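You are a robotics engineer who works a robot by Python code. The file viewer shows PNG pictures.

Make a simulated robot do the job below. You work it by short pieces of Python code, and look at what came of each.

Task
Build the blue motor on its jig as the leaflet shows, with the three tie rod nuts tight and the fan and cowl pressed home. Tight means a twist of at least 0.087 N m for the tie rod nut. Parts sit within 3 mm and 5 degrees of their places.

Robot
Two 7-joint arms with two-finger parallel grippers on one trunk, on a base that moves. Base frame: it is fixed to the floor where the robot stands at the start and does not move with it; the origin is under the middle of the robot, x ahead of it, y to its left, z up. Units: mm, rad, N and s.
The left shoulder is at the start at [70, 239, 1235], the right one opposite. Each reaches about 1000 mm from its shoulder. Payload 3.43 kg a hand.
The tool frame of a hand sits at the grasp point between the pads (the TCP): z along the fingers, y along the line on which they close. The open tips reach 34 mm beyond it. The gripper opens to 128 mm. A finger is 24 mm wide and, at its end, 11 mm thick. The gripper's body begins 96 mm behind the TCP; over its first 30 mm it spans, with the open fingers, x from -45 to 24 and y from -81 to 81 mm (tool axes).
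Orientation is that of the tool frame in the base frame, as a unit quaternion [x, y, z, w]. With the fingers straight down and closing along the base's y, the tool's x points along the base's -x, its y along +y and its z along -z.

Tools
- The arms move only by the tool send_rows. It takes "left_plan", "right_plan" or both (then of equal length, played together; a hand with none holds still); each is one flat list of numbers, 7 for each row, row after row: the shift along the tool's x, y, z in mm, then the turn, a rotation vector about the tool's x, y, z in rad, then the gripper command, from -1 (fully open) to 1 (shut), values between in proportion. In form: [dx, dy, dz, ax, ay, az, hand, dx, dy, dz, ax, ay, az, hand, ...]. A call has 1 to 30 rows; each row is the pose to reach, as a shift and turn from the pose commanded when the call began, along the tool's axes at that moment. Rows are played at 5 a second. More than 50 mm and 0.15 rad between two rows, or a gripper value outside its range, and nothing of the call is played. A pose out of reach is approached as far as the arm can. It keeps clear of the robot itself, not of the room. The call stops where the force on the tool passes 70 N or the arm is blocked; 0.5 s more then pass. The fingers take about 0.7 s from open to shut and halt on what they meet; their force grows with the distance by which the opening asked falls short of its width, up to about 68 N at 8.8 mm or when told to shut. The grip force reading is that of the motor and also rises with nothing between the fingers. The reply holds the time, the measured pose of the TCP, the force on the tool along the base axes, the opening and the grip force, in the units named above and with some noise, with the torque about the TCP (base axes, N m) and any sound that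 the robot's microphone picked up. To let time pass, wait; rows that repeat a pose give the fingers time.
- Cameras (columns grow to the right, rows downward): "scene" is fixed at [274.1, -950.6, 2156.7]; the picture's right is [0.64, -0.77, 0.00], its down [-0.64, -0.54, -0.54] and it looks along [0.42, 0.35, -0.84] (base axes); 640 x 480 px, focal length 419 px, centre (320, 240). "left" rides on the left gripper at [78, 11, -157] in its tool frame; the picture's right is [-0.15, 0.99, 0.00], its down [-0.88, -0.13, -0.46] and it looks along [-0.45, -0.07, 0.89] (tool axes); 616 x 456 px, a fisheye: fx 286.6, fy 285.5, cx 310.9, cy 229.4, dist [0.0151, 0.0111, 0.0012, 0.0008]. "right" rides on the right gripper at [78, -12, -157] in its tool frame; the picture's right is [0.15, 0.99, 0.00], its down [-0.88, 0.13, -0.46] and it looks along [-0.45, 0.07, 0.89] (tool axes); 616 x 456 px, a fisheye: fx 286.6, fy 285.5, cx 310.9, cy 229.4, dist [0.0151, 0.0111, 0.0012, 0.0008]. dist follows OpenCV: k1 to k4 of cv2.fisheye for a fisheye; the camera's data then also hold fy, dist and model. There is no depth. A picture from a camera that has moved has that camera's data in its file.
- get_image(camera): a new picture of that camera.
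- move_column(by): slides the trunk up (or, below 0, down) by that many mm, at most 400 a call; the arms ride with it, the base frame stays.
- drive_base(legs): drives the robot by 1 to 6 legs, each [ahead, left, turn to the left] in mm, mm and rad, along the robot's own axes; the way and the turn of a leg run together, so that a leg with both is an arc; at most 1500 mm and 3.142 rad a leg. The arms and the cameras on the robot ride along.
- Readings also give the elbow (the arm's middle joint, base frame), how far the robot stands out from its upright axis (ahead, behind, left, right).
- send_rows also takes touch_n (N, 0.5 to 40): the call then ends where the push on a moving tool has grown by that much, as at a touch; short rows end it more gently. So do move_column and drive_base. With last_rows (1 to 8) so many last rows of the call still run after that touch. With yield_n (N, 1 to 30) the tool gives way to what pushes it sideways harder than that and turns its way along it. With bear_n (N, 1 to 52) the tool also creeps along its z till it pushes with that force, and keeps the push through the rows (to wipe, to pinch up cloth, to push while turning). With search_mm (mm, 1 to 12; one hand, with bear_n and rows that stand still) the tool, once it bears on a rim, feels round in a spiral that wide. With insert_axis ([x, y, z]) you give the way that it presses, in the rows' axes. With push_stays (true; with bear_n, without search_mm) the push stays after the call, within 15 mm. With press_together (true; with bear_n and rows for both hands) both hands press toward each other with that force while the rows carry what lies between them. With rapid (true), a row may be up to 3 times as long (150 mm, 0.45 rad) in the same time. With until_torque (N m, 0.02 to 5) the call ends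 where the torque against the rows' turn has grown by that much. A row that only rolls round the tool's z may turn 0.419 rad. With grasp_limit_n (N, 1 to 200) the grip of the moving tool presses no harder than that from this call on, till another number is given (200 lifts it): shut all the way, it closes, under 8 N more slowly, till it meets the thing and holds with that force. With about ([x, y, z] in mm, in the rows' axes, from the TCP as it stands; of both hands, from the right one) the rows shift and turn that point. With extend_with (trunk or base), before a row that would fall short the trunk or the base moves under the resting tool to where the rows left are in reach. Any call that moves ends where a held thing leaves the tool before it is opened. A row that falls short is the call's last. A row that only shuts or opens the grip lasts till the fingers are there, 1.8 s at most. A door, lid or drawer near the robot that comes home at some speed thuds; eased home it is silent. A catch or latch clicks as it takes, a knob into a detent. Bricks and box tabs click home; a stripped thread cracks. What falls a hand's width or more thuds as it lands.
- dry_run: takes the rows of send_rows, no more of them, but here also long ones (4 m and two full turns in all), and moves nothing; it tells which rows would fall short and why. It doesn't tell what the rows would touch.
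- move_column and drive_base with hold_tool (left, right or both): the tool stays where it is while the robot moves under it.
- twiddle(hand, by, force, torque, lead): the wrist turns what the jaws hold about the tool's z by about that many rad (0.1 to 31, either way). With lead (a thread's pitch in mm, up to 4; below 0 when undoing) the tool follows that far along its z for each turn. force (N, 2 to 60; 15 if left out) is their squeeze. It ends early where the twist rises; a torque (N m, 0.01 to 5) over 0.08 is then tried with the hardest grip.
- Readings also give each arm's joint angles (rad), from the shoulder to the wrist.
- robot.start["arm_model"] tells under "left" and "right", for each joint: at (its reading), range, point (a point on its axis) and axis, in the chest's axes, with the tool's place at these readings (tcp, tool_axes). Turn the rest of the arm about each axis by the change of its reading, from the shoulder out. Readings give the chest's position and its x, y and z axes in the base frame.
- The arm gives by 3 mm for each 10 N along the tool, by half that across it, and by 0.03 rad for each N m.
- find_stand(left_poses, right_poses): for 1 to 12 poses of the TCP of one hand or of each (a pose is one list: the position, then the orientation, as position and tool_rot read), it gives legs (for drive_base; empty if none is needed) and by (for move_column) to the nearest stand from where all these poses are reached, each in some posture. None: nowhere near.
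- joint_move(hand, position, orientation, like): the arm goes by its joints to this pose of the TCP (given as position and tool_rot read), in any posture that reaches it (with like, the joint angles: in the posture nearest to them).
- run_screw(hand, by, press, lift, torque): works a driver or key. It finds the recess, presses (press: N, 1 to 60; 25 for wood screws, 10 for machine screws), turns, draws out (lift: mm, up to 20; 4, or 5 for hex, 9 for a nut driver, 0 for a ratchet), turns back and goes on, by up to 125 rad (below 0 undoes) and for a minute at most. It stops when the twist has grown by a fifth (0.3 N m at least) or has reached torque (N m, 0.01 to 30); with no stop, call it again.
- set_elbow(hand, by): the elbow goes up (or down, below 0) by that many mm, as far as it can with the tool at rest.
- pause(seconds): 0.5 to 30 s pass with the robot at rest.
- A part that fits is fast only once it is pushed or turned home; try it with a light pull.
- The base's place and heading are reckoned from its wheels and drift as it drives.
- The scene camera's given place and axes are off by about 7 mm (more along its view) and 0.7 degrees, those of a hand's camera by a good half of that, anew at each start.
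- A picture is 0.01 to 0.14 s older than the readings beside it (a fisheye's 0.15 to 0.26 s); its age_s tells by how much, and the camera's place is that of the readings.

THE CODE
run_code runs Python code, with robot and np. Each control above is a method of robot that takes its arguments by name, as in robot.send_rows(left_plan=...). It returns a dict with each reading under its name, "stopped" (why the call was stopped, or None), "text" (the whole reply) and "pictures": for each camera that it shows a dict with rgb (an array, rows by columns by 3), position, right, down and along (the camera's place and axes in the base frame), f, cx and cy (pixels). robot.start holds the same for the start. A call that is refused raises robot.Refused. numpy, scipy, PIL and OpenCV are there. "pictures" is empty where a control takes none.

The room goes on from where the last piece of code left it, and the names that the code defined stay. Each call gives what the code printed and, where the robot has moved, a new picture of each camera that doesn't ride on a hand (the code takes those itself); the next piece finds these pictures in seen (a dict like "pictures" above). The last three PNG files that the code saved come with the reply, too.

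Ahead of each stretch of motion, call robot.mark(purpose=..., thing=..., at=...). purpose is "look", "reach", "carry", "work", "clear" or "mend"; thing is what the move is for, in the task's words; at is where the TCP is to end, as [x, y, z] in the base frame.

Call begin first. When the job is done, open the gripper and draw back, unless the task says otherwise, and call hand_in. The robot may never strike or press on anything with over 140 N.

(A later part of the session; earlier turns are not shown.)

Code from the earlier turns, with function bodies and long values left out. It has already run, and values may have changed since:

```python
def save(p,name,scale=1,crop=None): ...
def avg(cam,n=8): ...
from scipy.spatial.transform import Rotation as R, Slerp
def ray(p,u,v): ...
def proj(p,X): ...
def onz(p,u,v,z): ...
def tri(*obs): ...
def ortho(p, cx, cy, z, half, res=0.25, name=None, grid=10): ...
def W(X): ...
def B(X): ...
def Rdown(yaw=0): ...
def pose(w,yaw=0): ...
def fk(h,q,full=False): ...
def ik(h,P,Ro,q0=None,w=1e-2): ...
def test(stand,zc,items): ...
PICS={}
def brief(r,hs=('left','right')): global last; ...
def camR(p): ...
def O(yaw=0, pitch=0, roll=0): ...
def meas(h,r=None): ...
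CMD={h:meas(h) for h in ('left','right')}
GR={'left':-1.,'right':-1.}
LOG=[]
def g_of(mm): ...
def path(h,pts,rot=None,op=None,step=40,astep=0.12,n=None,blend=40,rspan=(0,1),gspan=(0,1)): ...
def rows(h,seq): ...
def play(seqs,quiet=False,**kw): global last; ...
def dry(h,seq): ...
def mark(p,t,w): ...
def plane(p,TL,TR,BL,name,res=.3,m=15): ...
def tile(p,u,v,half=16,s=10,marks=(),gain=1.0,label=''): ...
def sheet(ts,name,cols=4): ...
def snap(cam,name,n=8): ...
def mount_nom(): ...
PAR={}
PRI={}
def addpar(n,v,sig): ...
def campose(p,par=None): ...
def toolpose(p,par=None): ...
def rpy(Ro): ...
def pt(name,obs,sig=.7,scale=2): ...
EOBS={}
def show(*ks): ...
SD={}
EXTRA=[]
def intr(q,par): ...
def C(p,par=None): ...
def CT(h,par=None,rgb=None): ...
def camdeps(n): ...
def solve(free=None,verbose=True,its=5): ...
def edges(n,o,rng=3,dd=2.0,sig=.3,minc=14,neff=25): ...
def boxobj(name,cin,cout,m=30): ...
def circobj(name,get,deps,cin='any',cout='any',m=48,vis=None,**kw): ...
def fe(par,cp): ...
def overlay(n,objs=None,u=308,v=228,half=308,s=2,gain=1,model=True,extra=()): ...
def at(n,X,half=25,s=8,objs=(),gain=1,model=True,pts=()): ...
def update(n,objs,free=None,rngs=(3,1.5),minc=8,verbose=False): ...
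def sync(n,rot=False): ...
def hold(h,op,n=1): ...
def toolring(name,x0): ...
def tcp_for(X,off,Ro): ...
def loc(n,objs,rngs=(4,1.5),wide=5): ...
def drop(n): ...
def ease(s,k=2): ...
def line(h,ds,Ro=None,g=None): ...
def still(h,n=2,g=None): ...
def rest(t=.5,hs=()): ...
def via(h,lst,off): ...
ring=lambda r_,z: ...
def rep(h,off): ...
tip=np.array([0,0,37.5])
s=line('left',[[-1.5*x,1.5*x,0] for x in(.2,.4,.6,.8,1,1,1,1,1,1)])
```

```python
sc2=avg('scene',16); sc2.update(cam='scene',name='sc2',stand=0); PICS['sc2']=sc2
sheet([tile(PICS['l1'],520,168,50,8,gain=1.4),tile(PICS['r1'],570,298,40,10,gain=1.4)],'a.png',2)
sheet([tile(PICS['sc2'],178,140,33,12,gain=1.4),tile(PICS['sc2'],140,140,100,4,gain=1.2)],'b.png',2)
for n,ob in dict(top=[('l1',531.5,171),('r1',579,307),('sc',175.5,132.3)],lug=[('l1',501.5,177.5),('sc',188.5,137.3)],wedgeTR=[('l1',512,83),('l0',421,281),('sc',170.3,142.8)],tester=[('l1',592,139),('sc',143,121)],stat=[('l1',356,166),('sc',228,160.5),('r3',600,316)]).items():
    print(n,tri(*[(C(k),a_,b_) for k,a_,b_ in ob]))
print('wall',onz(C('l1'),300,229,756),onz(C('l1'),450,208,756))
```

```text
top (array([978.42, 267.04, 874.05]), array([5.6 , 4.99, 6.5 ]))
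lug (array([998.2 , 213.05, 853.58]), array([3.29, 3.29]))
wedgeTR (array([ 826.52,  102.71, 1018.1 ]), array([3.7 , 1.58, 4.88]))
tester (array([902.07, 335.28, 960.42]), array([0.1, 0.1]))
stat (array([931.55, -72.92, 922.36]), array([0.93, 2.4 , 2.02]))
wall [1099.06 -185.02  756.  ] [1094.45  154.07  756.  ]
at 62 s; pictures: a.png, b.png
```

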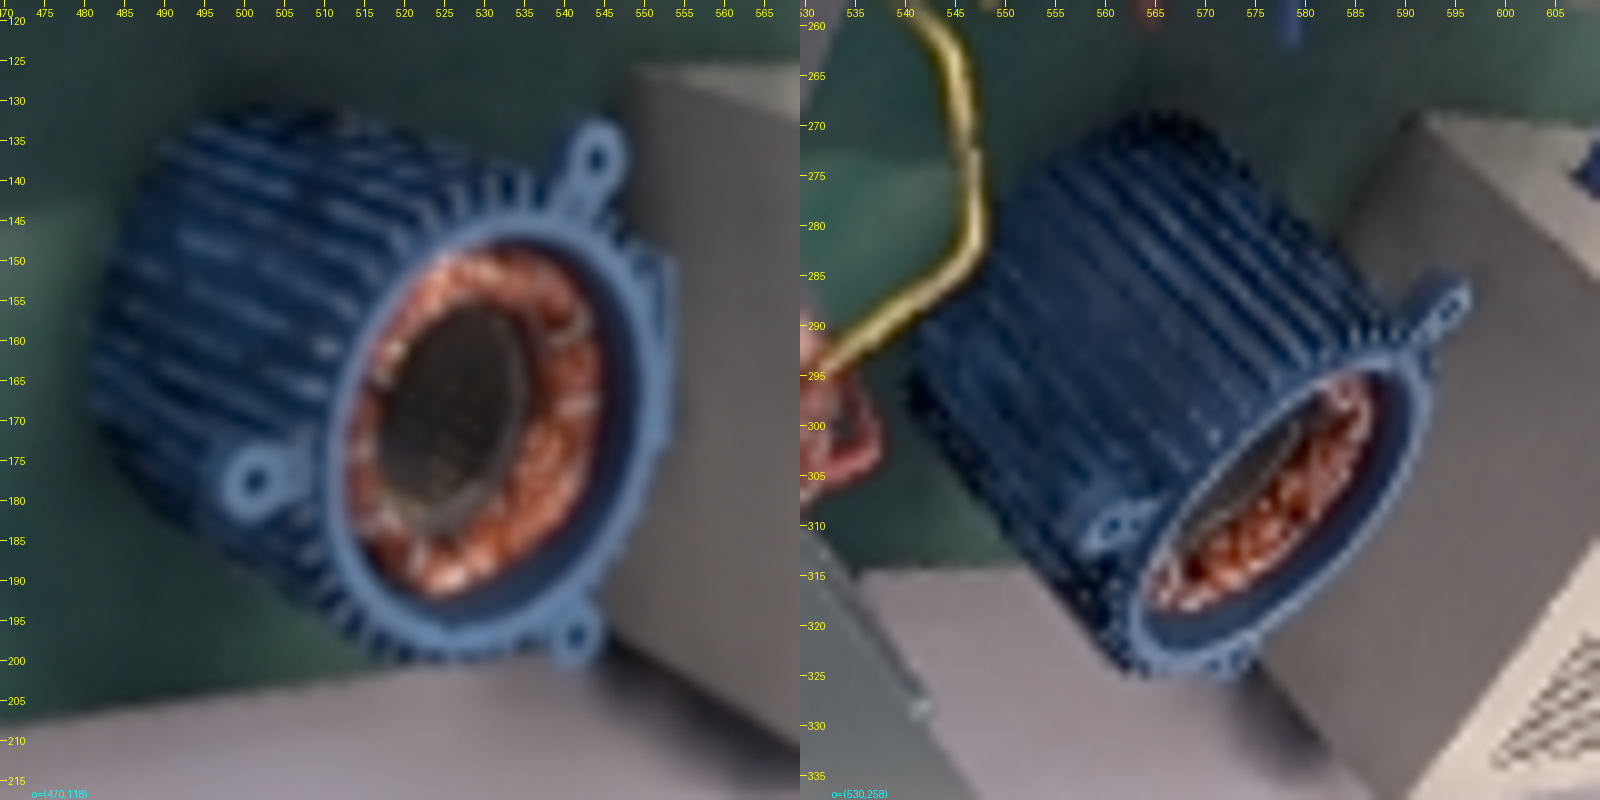

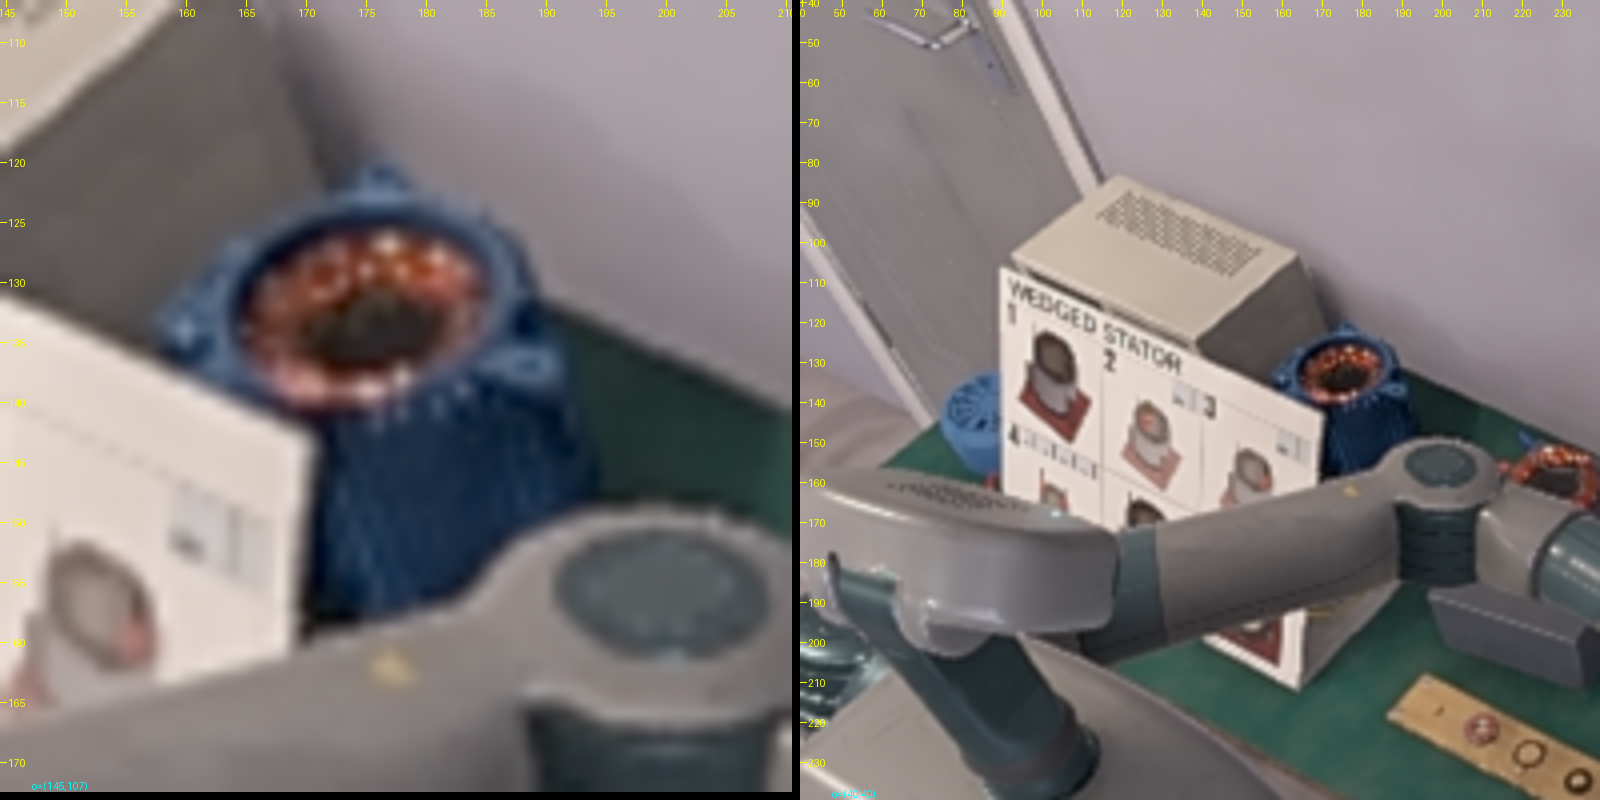

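```python
PICS['l16']=dict(PICS['t'],name='l16'); PICS['r7']=dict(PICS['t2'],name='r7')
P,Ro=loc('l16',['board','edge','plate','spig']); update('r7',['board','edge','plate','spig'],free=[],rngs=(2,1.5))
addpar('bs',[822],[5]); circobj('bs',lambda P:[*P['J'],P['bs'][0],14.6],['J','bs'],'red','any',w=[-1,1,.2],dd=1.5)
for n in('l16','r7'):
    for i in range(2): edges(n,'bs',2,minc=8); solve(free=['bs'],verbose=False)
    show('bs'); EOBS.pop((n,'bs'))
A=tri((C('l1'),501.2,177.6),(C('r1'),561,310.2),(C('sc2'),188.7,136.7)); Bn=tri((C('l1'),544,137.3),(C('r1'),594.7,287.7)); print(A,Bn)
for z in(860,870):
    L=np.array([onz(C('l1'),*q,z) for q in((501.2,177.6),(544,137.3),(541.5,197))]); c=L.mean(0); print(c,np.linalg.norm(L-c,axis=1),np.degrees(np.arctan2(*(L-c).T[1::-1])))
print('tester foot',onz(C('l1'),548,125.5,756),onz(C('r1'),591.5,269,756))
sheet([overlay('l16',['bs','pocket'],315,205,40,10,gain=1.5),at('r7',[736,-492,822],25,16,['pocket','bs'],gain=1.4)],'a.png',2)
```

```text
l16 {'board': 20, 'edge': 97, 'plate': 56, 'spig': 38}
l16 by picture [ 738.34 -492.37  859.05] [ 0.01 -0.14  0.46] age 0.251
r7 {'board': 22, 'edge': 185, 'plate': 15, 'spig': 27}
bs [823.92] +- [0.22]
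bs [821.37] +- [0.24]
(array([992.45, 203.62, 865.88]), array([2.65, 2.01, 3.77])) (array([919.89, 313.93, 858.62]), array([0.79, 0.79]))
[986.66 283.24 860.  ] [72.51 72.39 72.34] [-83.46 156.43  36.57]
[983.11 274.28 870.  ] [70.89 70.77 70.72] [-83.46 156.43  36.57]
tester foot [913.36 422.87 756.  ] [917.54 430.21 756.  ]
at 62 s; pictures: a.png
```

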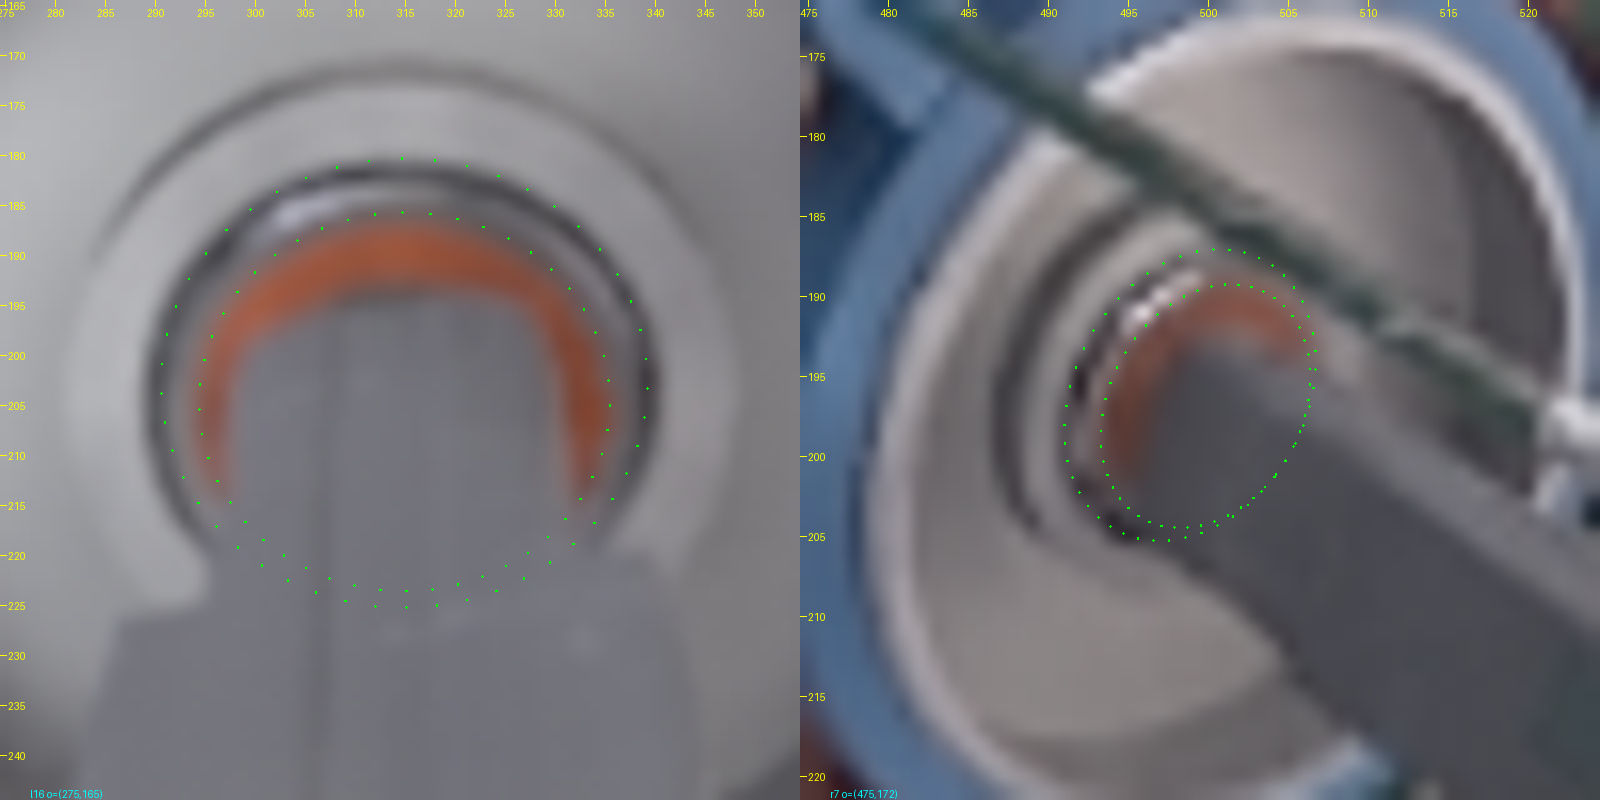

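```python
mark('clear','the first bearing',[738,-492,915])
r=play({'left':path('left',[[738,-492.5,920]],O(.5),op=128,gspan=(.45,1),step=25)}); rest(.6,('left',))
p=snap('left','l17'); P,Ro=loc('l17',['board','edge','plate','spig']); snap('right','r8',12); update('r8',['board','edge','plate','spig'],free=[],rngs=(2,1.5))
addpar('bs',[*PAR['J'],823],[3,3,5]); circobj('bs',lambda P:[*P['bs'],P['b1'][3]],['b1','bs'],w=[-1,1,.2],dd=1.5); circobj('bsi',lambda P:[*P['bs'],P['b1i'][0]],['b1i','bs'],w=[1,-1,-.2],dd=1.5,m=32)
for n in('l17','r8'): update(n,['bs','bsi'],free=['bs'],rngs=(2,1.2))
show('bs','J')
sheet([at('l17',[736,-492,822],40,10,['pocket','bs'],gain=1.2),at('r8',[736,-492,822],25,16,['pocket','bs'],gain=1.2)],'a.png',2)
```

```text
t 64.0 stopped: None
left W [ 735.54 -489.89  910.6 ] rpy [ 0.23 -0.02  0.47] F [-0.34  0.36 -0.1 ] T [-0.03  0.01  0.  ] open 127.9 grip 0.1 q [ 1.37 -0.27 -1.59  1.4  -1.77  1.57 -1.47]
   >> ["left joints allow a turn about the tool's z of: [1.396, -4.538]"]
t 64.6 stopped: None
left W [ 735.92 -490.05  910.6 ] rpy [ 0.23 -0.02  0.47] F [-0.2   0.64 -1.3 ] T [ 0.01 -0.   -0.02] open 127.9 grip 0.1 q [ 1.37 -0.27 -1.59  1.4  -1.77  1.57 -1.47]
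   mean F [-0.02 -0.19 -0.14]
l17 {'board': 26, 'edge': 120, 'plate': 66, 'spig': 52}
l17 by picture [ 736.8  -490.39  910.4 ] [0.13 0.01 0.47] age 0.225
r8 {'board': 38, 'edge': 184, 'plate': 15, 'spig': 27}
l17 {'bs': 48, 'bsi': 32}
r8 {'bs': 38, 'bsi': 26}
bs [ 736.14 -492.87  823.19] +- [0.1  0.05 0.26]
J [ 736.   -492.47] +- [0.54 0.45]
at 65 s; pictures: scene, a.png
```

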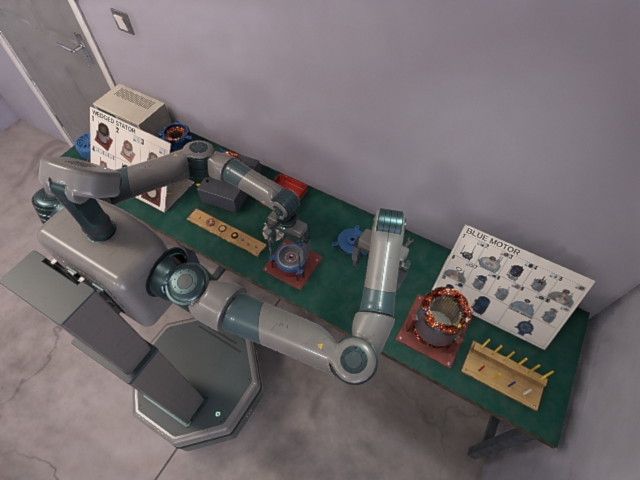

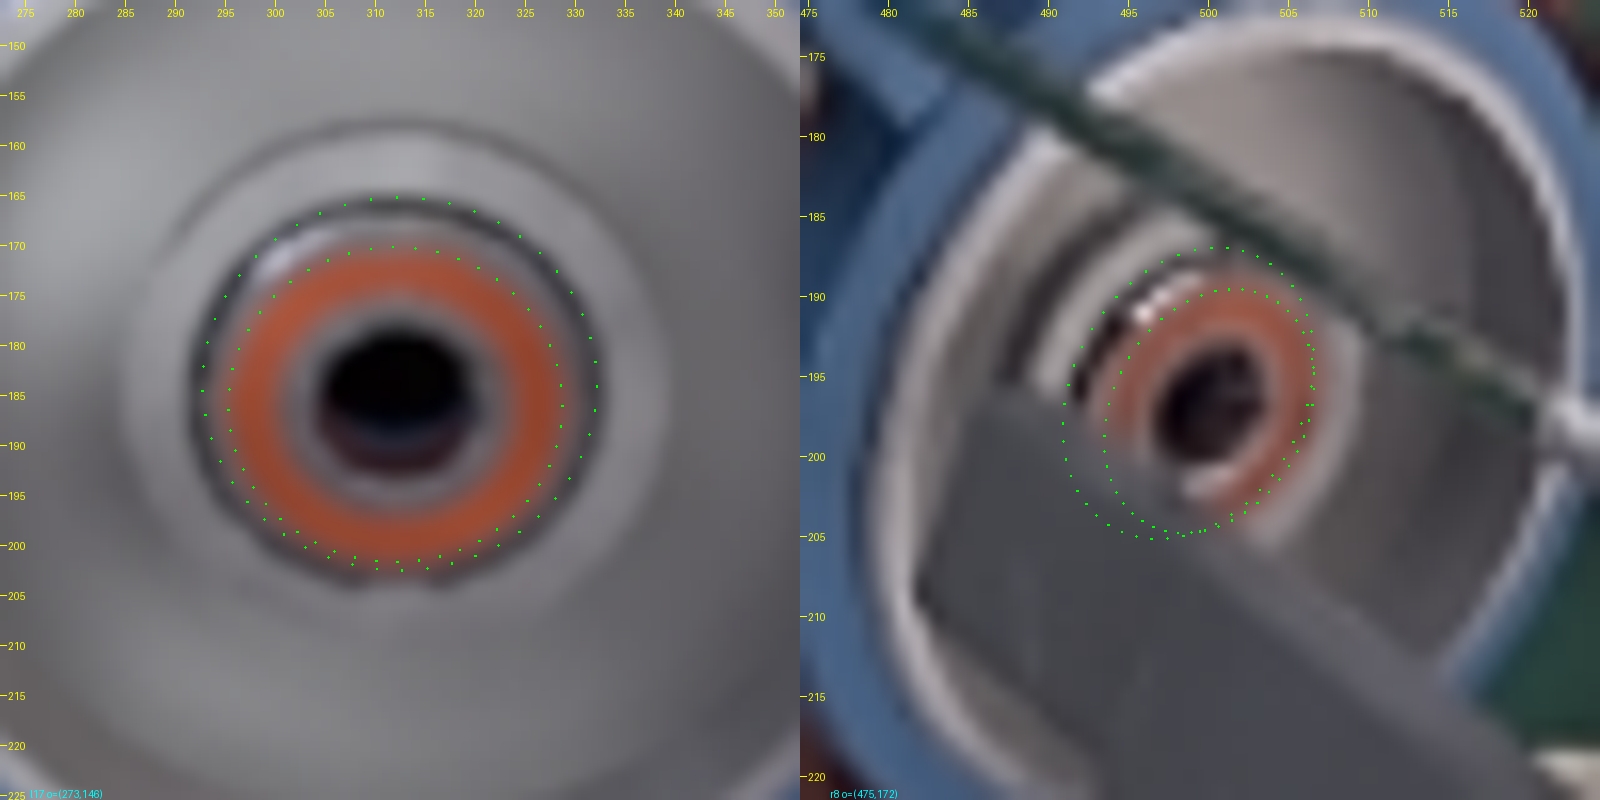

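```python
for k in [k for k in EOBS if k[1] in('pocket','floor','bt','bti','hb1d','hb1di','hb1b','hb1bi','hb1c','hb1ci') ]: EOBS.pop(k)
for n in('l8','l9','l10','l16','r5','r6','r7','t'): drop(n)
for n in('l11','l12','l13','l14','l15','l17'): PRI['n_'+n]=(np.zeros(6),np.array([1,1,1,.0015,.0015,.0015]))
PRI['fing']=(PRI['fing'][0],np.array([1,1.5,.3]))
EXTRA.append(('x_bs',lambda P:np.array([(P['bs'][2]-824.6)/.4]),['bs']))
solve(verbose=False,its=3); show('m_left','m_right','k_left','k_right','fing','zt','board','J','spig','bs','b2','rodF','rodL','rodR')
sync('l17',rot=True)
def play(seqs,quiet=False,**kw):
    global last
    n=max(len(s) for s in seqs.values())
    seqs={h:s+[s[-1]]*(n-len(s)) for h,s in seqs.items()}
    for i in range(0,n,30):
        r=robot.send_rows(**{h+'_plan':rows(h,s[i:i+30]) for h,s in seqs.items()},**kw)
        last=r; LOG.append(r)
        for h,s in seqs.items():
            e=s[i:i+30][-1]; GR[h]=e[2]
            CMD[h]=(e[0],e[1])
            if r['stopped'] or 'bear_n' in kw or 'yield_n' in kw:
                F=W(r.get(h+'_mean force',r[h+'_wrist_force']))+[0,0,LOAD[h]]; P=meas(h)[0]
                if not r['stopped']:
                    P=P-np.array([.3,.3,.35])*F
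                    if 'search_mm' not in kw and 'yield_n' not in kw: P[:2]=e[0][:2]
                CMD[h]=(P,meas(h)[1] if ('yield_n' in kw or (e[1].inv()*meas(h)[1]).magnitude()>0.025) else e[1])
        if r['stopped']: break
    if not quiet:
        brief(r,tuple(seqs))
    known=('time_s','left_','right_','trunk','robot x','stands','chest','left joints','right joints')
    ex=[l for l in r['text'].split('\n') if not l.startswith(known)]
    if ex: print('   >>',ex)
    return r
LOAD={'left':0,'right':0}
s=path('left',[[737,-490,1035],[960,-80,1070],[984,240,1050],[985,280,985]],O(96.5),blend=[40,200,60],rspan=(.16,.85),step=42)
print(len(s)); dry('left',s)
```

```text
m_left [ -1.38  -1.66   4.81   2.54 -16.68   2.19] +- [0.26 0.43 0.77 1.57 2.28 0.92]
m_right [-0.15  5.81 13.17 -4.2  -7.7  -5.3 ] +- [0.35 0.5  1.   2.61 3.32 1.13]
k_left [-0.   -1.84  0.7   0.  ] +- [0.   0.76 0.29 0.  ]
k_right [ 0.   -0.51 -0.36 -0.  ] +- [0.   1.   0.61 0.  ]
fing [11.57 32.1  -0.  ] +- [0.1  0.83 0.21]
zt [757.51] +- [1.]
board [ 725.09 -182.44    0.02   30.2   175.15  768.76] +- [0.52 0.43 0.   0.13 0.26 0.61]
J [ 736.02 -492.1 ] +- [0.43 0.31]
spig [831.81  48.76] +- [0.48 0.08]
bs [ 736.11 -492.57  824.58] +- [0.43 0.32 0.38]
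b2 [ 724.36 -105.87  779.97   14.55] +- [0.54 0.48 0.6  0.04]
rodF [ 808.55 -490.26  954.31] +- [1.24 1.19 1.81]
rodL [ 699.28 -429.55  953.85] +- [1.03 1.13 1.78]
rodR [ 701.1  -555.36  955.88] +- [1.12 1.16 2.18]
sync l17 [ 736.54 -490.03  910.8 ] [ 0.1  -0.02  0.47] shift [-1.46  2.47 -9.2 ] vs read [0.62 0.02 0.2 ]
25
every row is in reach
at 65 s; pictures: scene
```

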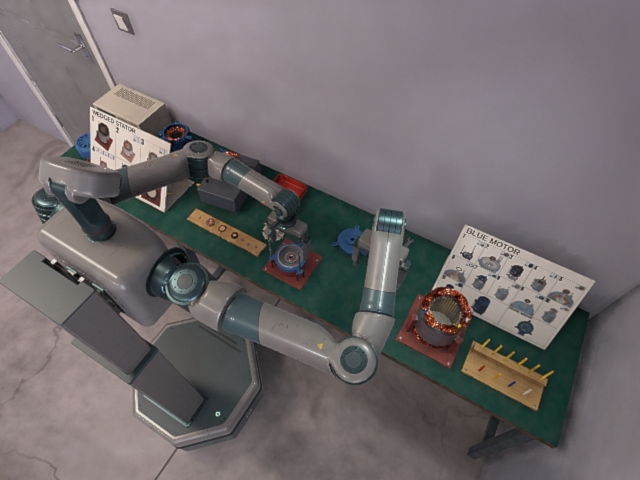

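```python
mark('reach','the stator housing',[985,280,985])
r=play({'left':s}); rest(.7,('left',)); print('elbow',W(last['left_elbow']))
p=snap('left','l18'); save(p,'a.png',2); print(toolpose(p)[0],rpy(toolpose(p)[1]))
```

```text
t 70.9 stopped: None
left W [984.77 276.93 985.2 ] rpy [-0.16  0.02 96.63] F [-0.46  0.28  0.1 ] T [-0.01 -0.03  0.01] open 127.9 grip 0.2 q [ 1.49  0.83 -1.43  0.98 -1.66  1.6  -1.32]
t 71.6 stopped: None
left W [984.82 277.23 985.3 ] rpy [-0.16  0.02 96.63] F [-0.64 -0.2  -0.8 ] T [-0.   -0.01  0.02] open 127.9 grip 0.0 q [ 1.49  0.83 -1.43  0.98 -1.66  1.6  -1.32]
   mean F [-0.19  0.19  0.26]
elbow [ 645.67  289.92 1212.7 ]
[984.76 278.94 984.64] [-0.06  0.05 96.67]
at 72 s; pictures: scene, a.png
```

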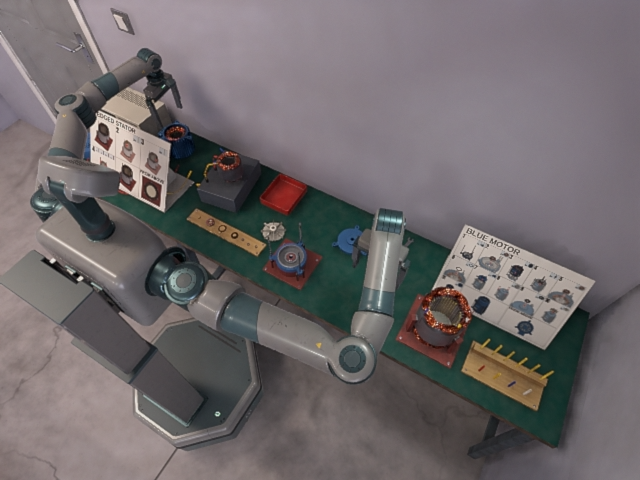

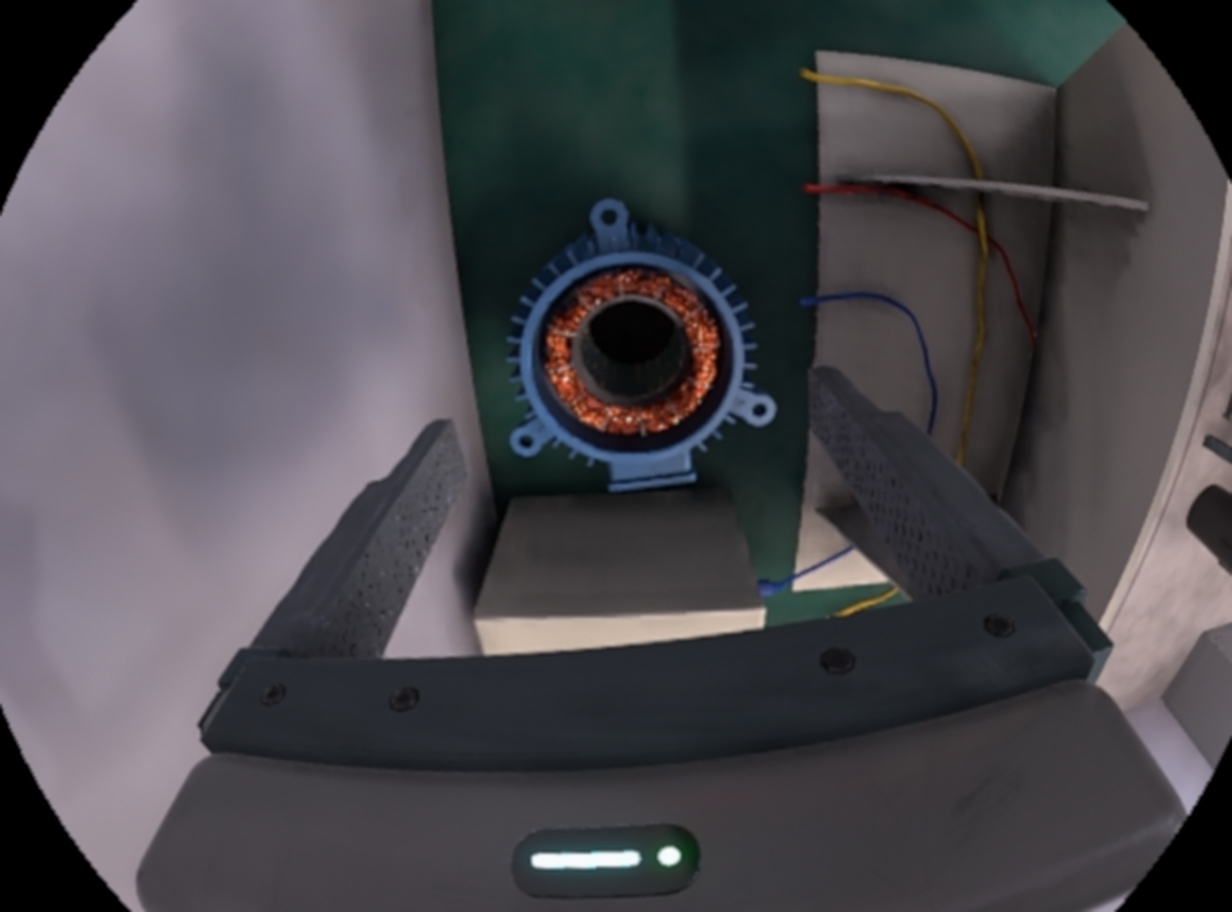

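```python
addpar('H',[985,280,np.radians(-83.5),865],[20,20,.2,20]); addpar('RL',[72,3.6,8.5],[.5,1,1])
def lugc(P,i,key='H'):
    h=P[key]; a=h[2]+i*2*np.pi/3; return [h[0]+P['RL'][0]*np.cos(a),h[1]+P['RL'][0]*np.sin(a),h[3]]
L=np.array([onz(C('l18'),*q,865) for q in((304.3,108),(263,220.3),(380,204.5))]); c=L.mean(0); print(c,np.linalg.norm(L-c,axis=1),np.degrees(np.arctan2(*(L-c).T[1::-1])))
PAR['H'][:2]=c[:2]
for i in range(3):
    circobj('Hh%d'%i,lambda P,i=i:lugc(P,i)+[P['RL'][1]],['H','RL'],w=[1,1,1],dd=1.5,m=24)
    circobj('Ho%d'%i,lambda P,i=i:lugc(P,i)+[P['RL'][2]],['H','RL'],'blue','green',w=[-1,-1,-1],dd=2,m=32)
HL=['Hh0','Hh1','Hh2','Ho0','Ho1','Ho2']
update('l18',HL,free=['H','RL'],rngs=(2.5,1.5,1.2)); show('H','RL'); print(np.degrees(PAR['H'][2]))
addpar('Hr',[868,48.5,54],[10,3,3]); circobj('Hi',lambda P:[*P['H'][:2],P['Hr'][0],P['Hr'][1]],['H','Hr'],'any','blue',w=[1,1,1],m=72)
update('l18',['Hi'],free=['Hr'],rngs=(3,1.5)); show('Hr')
ortho(C('l18'),*PAR['H'][:2],PAR['Hr'][0],100,.18,'a.png')
print(onz(C('l18'),240,310,900),onz(C('l18'),255,248,757.5),onz(C('l18'),235,170,757.5))
```

```text
[984.   282.88 865.  ] [71.27 71.4  71.58] [-83.24  36.52 156.73]
l18 {'Hh0': 24, 'Hh1': 16, 'Hh2': 24, 'Ho0': 1, 'Ho1': 20, 'Ho2': 0}
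H [984.52 283.71  -1.46 862.49] +- [0.66 0.87 0.   2.  ]
RL [71.98  3.57  8.75] +- [0.5  0.05 0.11]
-83.44480978448128
l18 {'Hi': 71}
Hr [868.07  49.7   54.  ] +- [0.37 0.1  3.  ]
[1075.19  421.46  900.  ] [1082.49  421.91  757.5 ] [1096.24  295.54  757.5 ]
at 72 s; pictures: a.png
```

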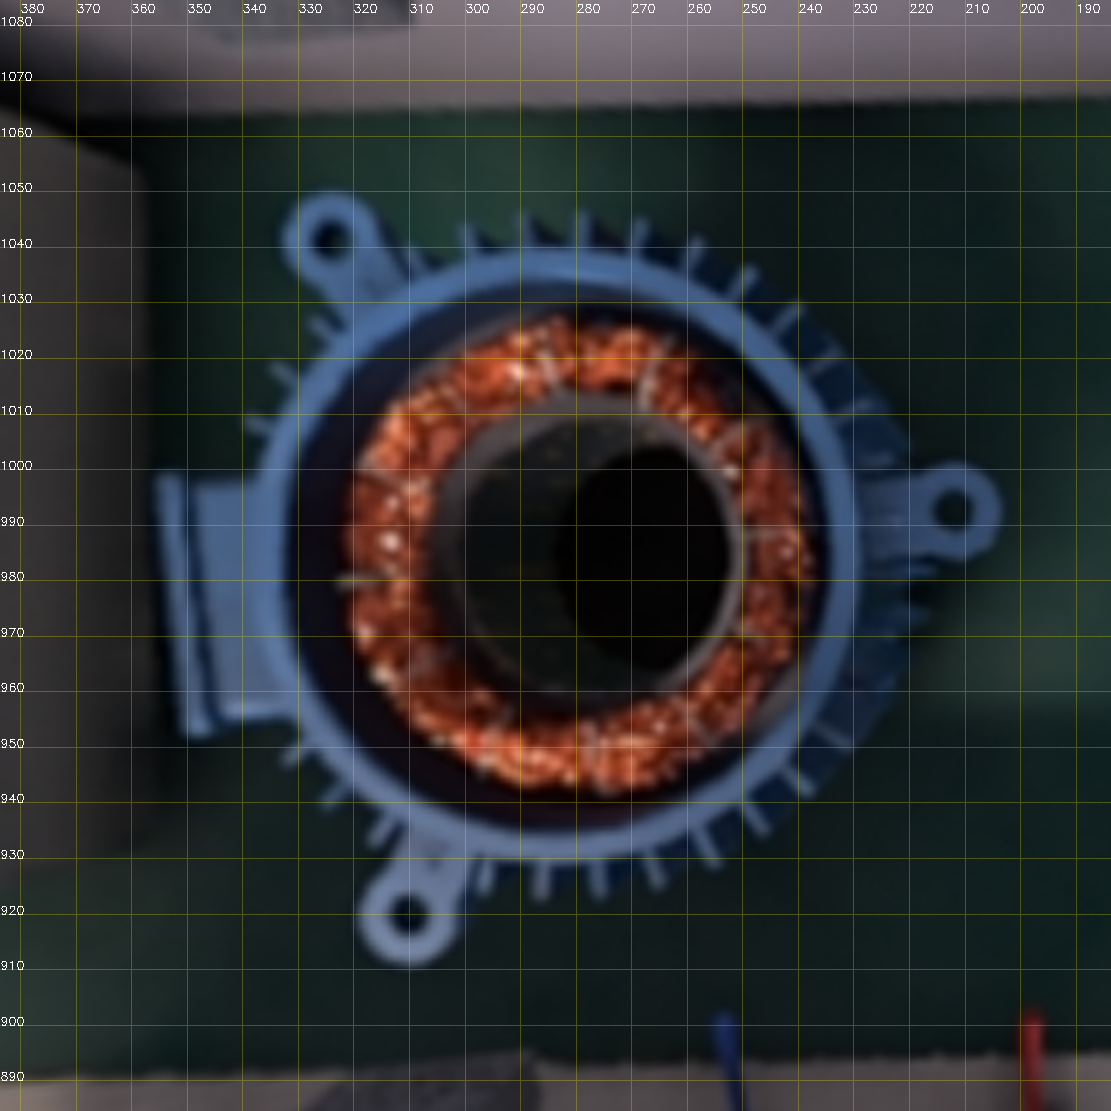

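```python
sync('l18'); H=PAR['H'].copy(); yawH=np.degrees(H[2])+180
mark('reach','the stator housing',[H[0],H[1],852])
r=play({'left':path('left',[[H[0],H[1],912]],O(yawH),step=30)}); rest(.6,('left',))
p=snap('left','l19'); update('l19',HL+['Hi'],free=['H','RL','Hr','n_l18'],rngs=(3,1.5,1.2)); show('H','RL','Hr','n_l18','n_l19')
P,Ro=toolpose('l19'); print(P,rpy(Ro),'housing in tool',Ro.inv().apply(np.r_[PAR['H'][:2],PAR['Hr'][0]]-P))
ortho(C('l19'),*PAR['H'][:2],PAR['Hr'][0],100,.18,'a.png')
```

```text
sync l18 [984.83 278.95 984.63] [-0.06  0.04 96.68] shift [-0.17 -1.05 -0.37] vs read [ 0.01  1.72 -0.67]
t 73.2 stopped: None
left W [984.78 281.8  912.4 ] rpy [-0.16  0.02 96.63] F [-0.54 -0.82  0.2 ] T [ 0.    0.01 -0.03] open 127.9 grip 0.0 q [ 1.38  0.82 -1.44  0.94 -1.67  1.49 -1.35]
t 73.8 stopped: None
left W [984.69 281.82 912.2 ] rpy [-0.16  0.02 96.63] F [-0.71  0.02  0.3 ] T [-0.    0.05  0.01] open 127.9 grip 0.1 q [ 1.38  0.82 -1.44  0.94 -1.67  1.49 -1.35]
   mean F [ 0.31 -0.38 -0.08]
l19 {'Hh0': 24, 'Hh1': 24, 'Hh2': 24, 'Ho0': 3, 'Ho1': 11, 'Ho2': 0, 'Hi': 68}
H [983.85 284.72  -1.46 861.37] +- [0.46 0.66 0.   1.48]
RL [72.21  3.67  8.8 ] +- [0.43 0.03 0.08]
Hr [867.08  49.77  54.  ] +- [1.46 0.3  3.  ]
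n_l18 [ 0.49  0.4   0.58 -0.47  0.46  0.29] +- [0.45 0.46 0.47 0.94 0.89 0.81]
n_l19 [-0.49 -0.4  -0.59  0.14  0.01 -0.06] +- [0.45 0.46 0.47 0.95 0.84 0.79]
[984.04 284.14 912.97] [-0.    0.12 96.71] housing in tool [-0.7   0.12 45.89]
at 74 s; pictures: scene, a.png
```

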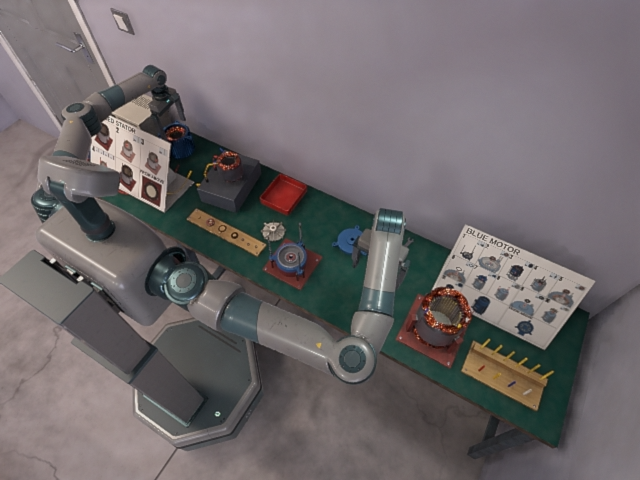

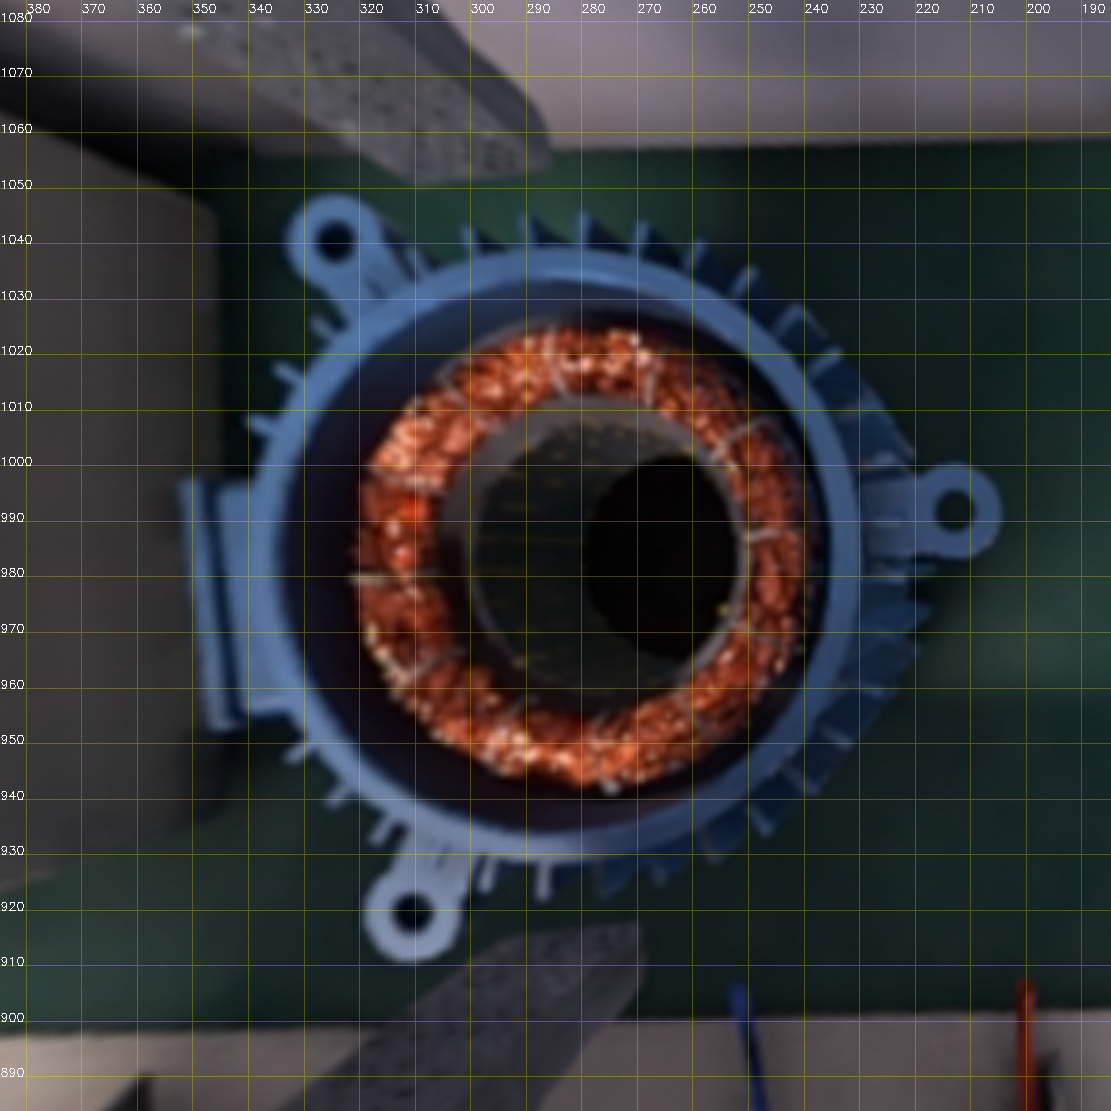

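```python
sync('l19'); H=PAR['H'].copy()
tg=np.array([H[0],H[1],852])+O(yawH).apply([-.8,0,0])
r=play({'left':path('left',[tg],O(yawH),n=5)},touch_n=6); print('elbow',W(last['left_elbow']))
if not r['stopped']:
    r=play({'left':still('left',1,1.0)},grasp_limit_n=200)
p=snap('left','l20'); save(p,'a.png',2)
```

```text
sync l19 [984.04 284.14 912.97] [-0.    0.12 96.71] shift [-0.49  0.42  0.97] vs read [-0.65  2.32  0.77]
t 76.8 stopped: None
left W [984.92 284.41 851.6 ] rpy [-0.16  0.02 96.63] F [-0.07 -0.39  0.4 ] T [ 0.   -0.04 -0.02] open 127.9 grip 0.1 q [ 1.3   0.78 -1.44  0.86 -1.67  1.4  -1.39]
elbow [ 647.85  278.29 1150.6 ]
t 78.4 stopped: None
left W [985.78 284.07 851.9 ] rpy [ 0.02  0.16 96.38] F [ 2.99 -5.68  0.2 ] T [ 0.67 -0.08 -0.15] open 125.8 grip 67.9 q [ 1.3   0.78 -1.44  0.86 -1.67  1.4  -1.39]
at 78 s; pictures: scene, a.png
```

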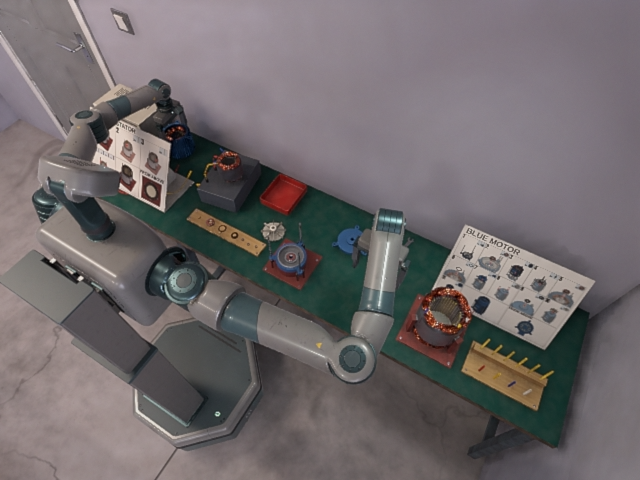

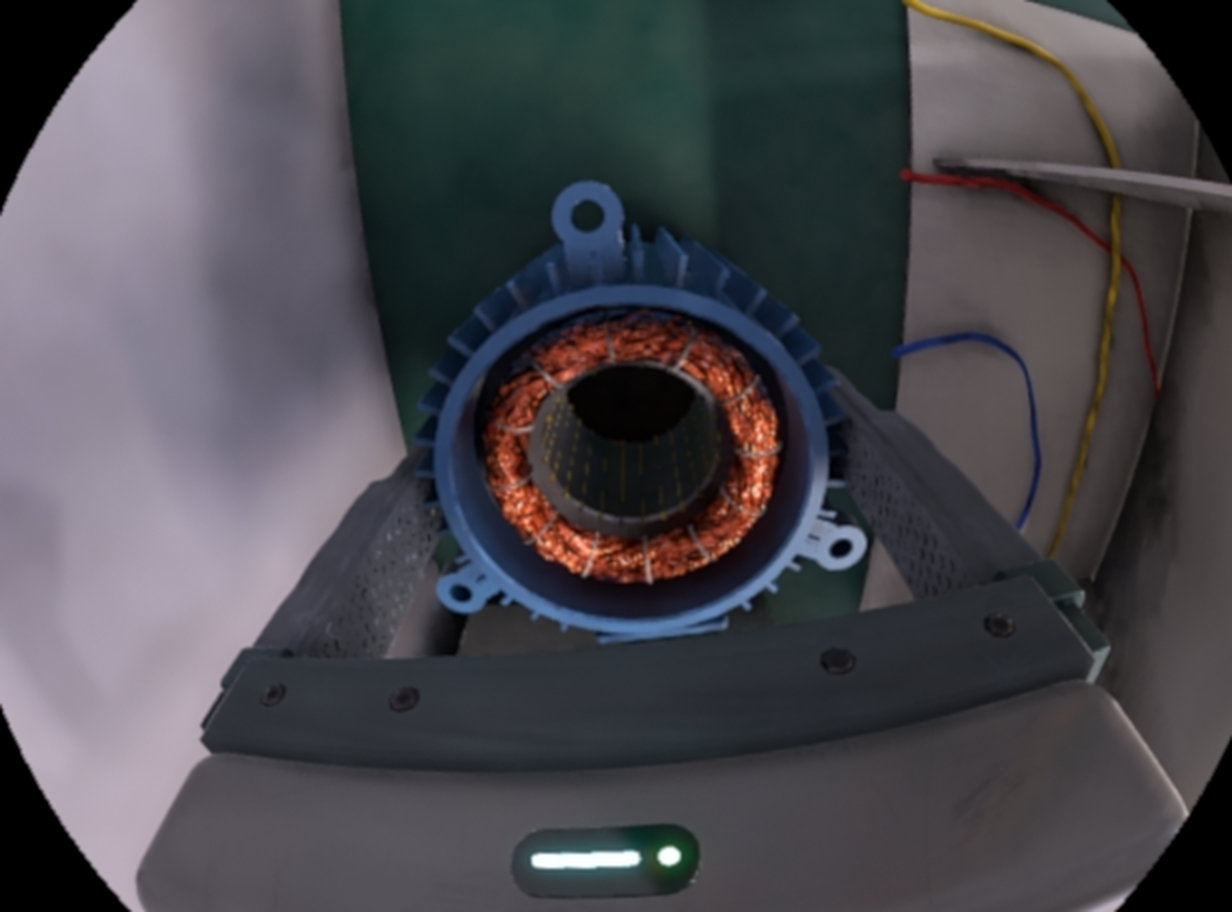

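```python
mark('carry','the stator housing',[736,-492,1065])
r=play({'left':path('left',[[984,284,1000]],O(yawH),step=30)}); 
p=snap('left','l21')
def heldH(name,x0):
    addpar(name,x0,[10,10,10,.1,.1,.2])   # x,y,z of the lug plane's centre in the tool frame, rotation vector
    def lc(P,i):
        h=P[name]; a=i*2*np.pi/3; return list(h[:3]+R.from_rotvec(h[3:]).apply([P['RL'][0]*np.cos(a),-P['RL'][0]*np.sin(a),0]))
    ob=[]
    for i in range(3):
        circobj(name+'h%d'%i,lambda P,i=i:lc(P,i)+[P['RL'][1],*P[name][3:5]],[name,'RL'],w=[1,1,1],dd=1.5,m=24,tool=True); ob.append(name+'h%d'%i)
    circobj(name+'i',lambda P:list(P[name][:3]+R.from_rotvec(P[name][3:]).apply([0,0,-P['Hd'][0]]))+[P['Hd'][1],*P[name][3:5]],[name,'Hd'],'any','blue',w=[1,1,1],m=90,tool=True); ob.append(name+'i')
    return ob
addpar('Hd',[5.7,49.7],[1,.4])
o20=heldH('hH0',[0,0,-9.5,0,0,0]); update('l20',o20,free=['hH0','Hd'],rngs=(4,2,1.2)); 
o21=heldH('hH',PAR['hH0']); update('l21',o21,free=['hH','hH0','Hd'],rngs=(4,2,1.2))
for k in('hH0','hH'): print(PAR[k][:3],np.degrees(PAR[k][3:]),SD[k][:3],np.degrees(SD[k][3:]))
show('Hd')
overlay('l21',o21,315,205,130,4).save('a.png')
```

```text
t 81.0 stopped: None
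left W [ 983.24  283.48 1000.6 ] rpy [ 0.28  0.21 96.64] F [  0.54  -0.4  -28.3 ] T [-0.01  0.    0.  ] open 125.8 grip 67.9 q [ 1.53  0.85 -1.46  1.   -1.63  1.62 -1.31]
l20 {'hH0h0': 24, 'hH0h1': 18, 'hH0h2': 24, 'hH0i': 66}
l21 {'hHh0': 17, 'hHh1': 21, 'hHh2': 24, 'hHi': 65}
[  1.18  -0.39 -10.46] [-0.04  0.41  0.18] [0.05 0.04 0.15] [0.06 0.21 0.03]
[  1.16  -0.28 -10.58] [0.04 0.65 0.27] [0.05 0.04 0.15] [0.06 0.2  0.03]
Hd [ 5.02 49.84] +- [0.11 0.04]
at 81 s; pictures: scene, a.png
```

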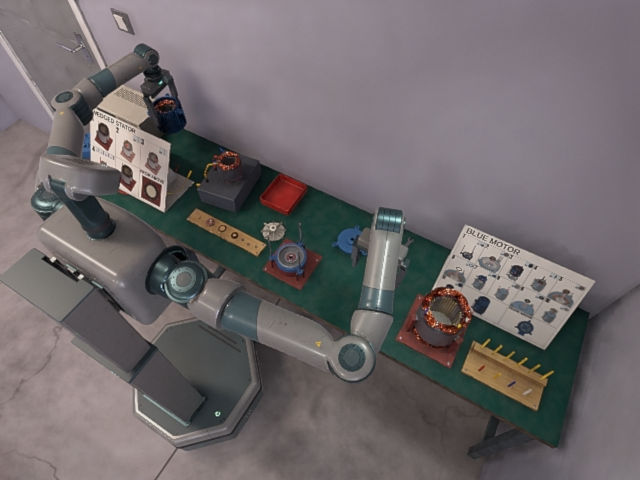

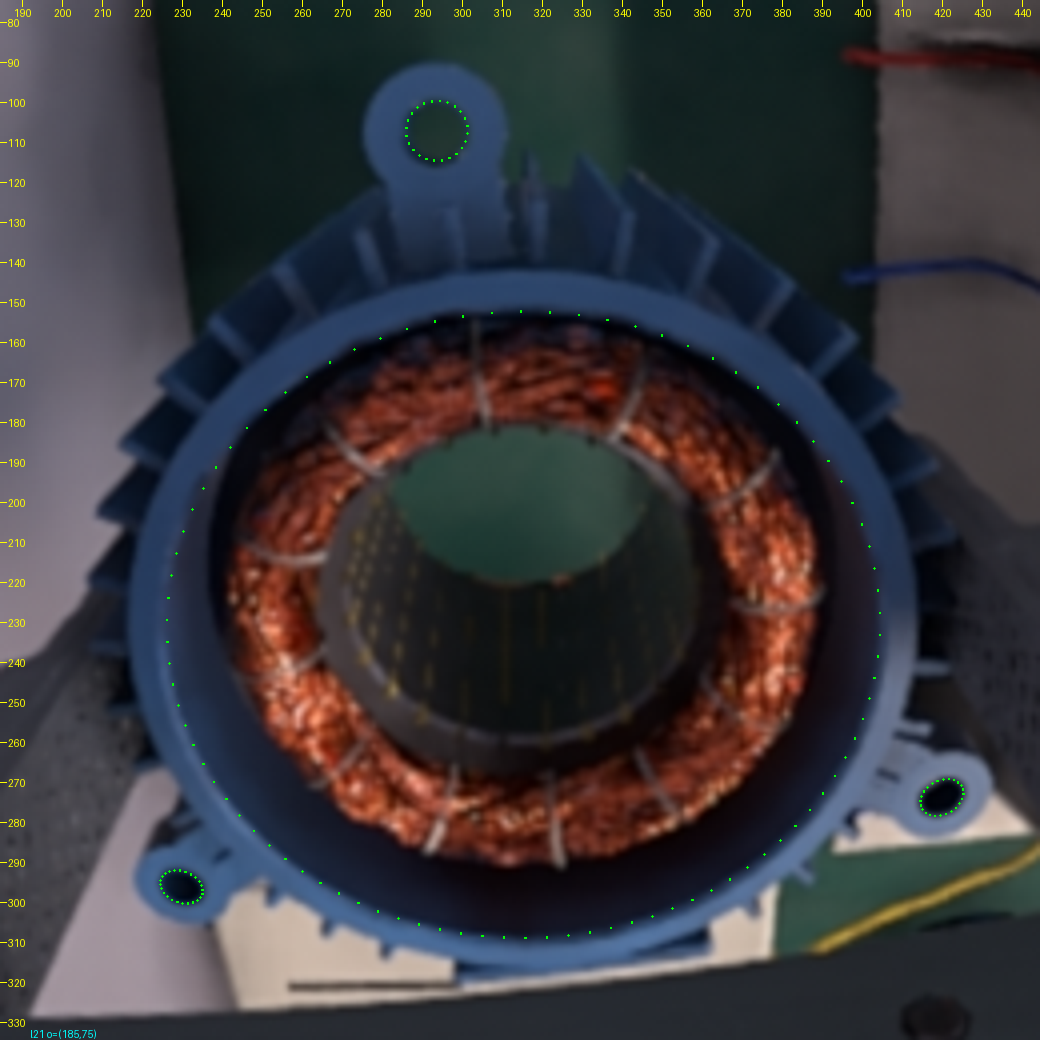

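```python
LOAD['left']=28.3
J=PAR['J'].copy(); yawJ=np.degrees(PAR['plate'][2]); print(yawJ,[np.degrees(np.arctan2(*(PAR[k][:2]-J)[::-1])) for k in('rodF','rodL','rodR')])
T=O(181.4)
s=path('left',[[982,275,1080],[950,-80,1085],[740,-485,1085],[J[0]-1.1,J[1],1066]],T,blend=[60,200,15],rspan=(.25,.92),step=36)
print(len(s)); dry('left',s)
r=play({'left':s}); rest(.7,('left',))
p=snap('left','l22'); P,Ro=loc('l22',['board','edge','plate'])
update('l22',o21,free=['hH'],rngs=(2,1.2)); print(PAR['hH'][:3],np.degrees(PAR['hH'][3:]))
overlay('l22',['board','edge','plate','spig']+o21,extra=[proj(C('l22'),PAR[k]) for k in('rodF','rodL','rodR')]).crop((0,160,1232,1072)).save('a.png')
save(snap('right','r9'),'b.png',2)
```

```text
1.0835168825193673 [np.float64(1.4542828442875735), np.float64(120.43044441914476), np.float64(-118.90169756336911)]
27
every row is in reach
t 88.3 stopped: None
left W [ 734.19 -491.89 1063.8 ] rpy [   0.1    -0.13 -178.49] F [  0.51   0.62 -28.7 ] T [ 0.01 -0.01 -0.01] open 125.8 grip 68.5 q [ 1.64 -0.28 -1.46  1.42 -1.52  1.67  1.72]
t 89.0 stopped: None
left W [ 734.32 -491.71 1063.7 ] rpy [   0.1    -0.13 -178.49] F [ -1.     0.07 -29.5 ] T [-0.02 -0.01 -0.01] open 125.8 grip 67.8 q [ 1.64 -0.28 -1.46  1.42 -1.52  1.67  1.72]
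   mean F [  0.18  -0.05 -28.79]
l22 {'board': 9, 'edge': 144, 'plate': 17}
l22 by picture [ 735.28 -492.53 1065.29] [   0.09   -0.04 -178.5 ] age 0.226
l22 {'hHh0': 17, 'hHh1': 20, 'hHh2': 20, 'hHi': 67}
[  1.2   -0.31 -10.6 ] [-0.01  0.68  0.23]
at 89 s; pictures: scene, a.png, b.png
```

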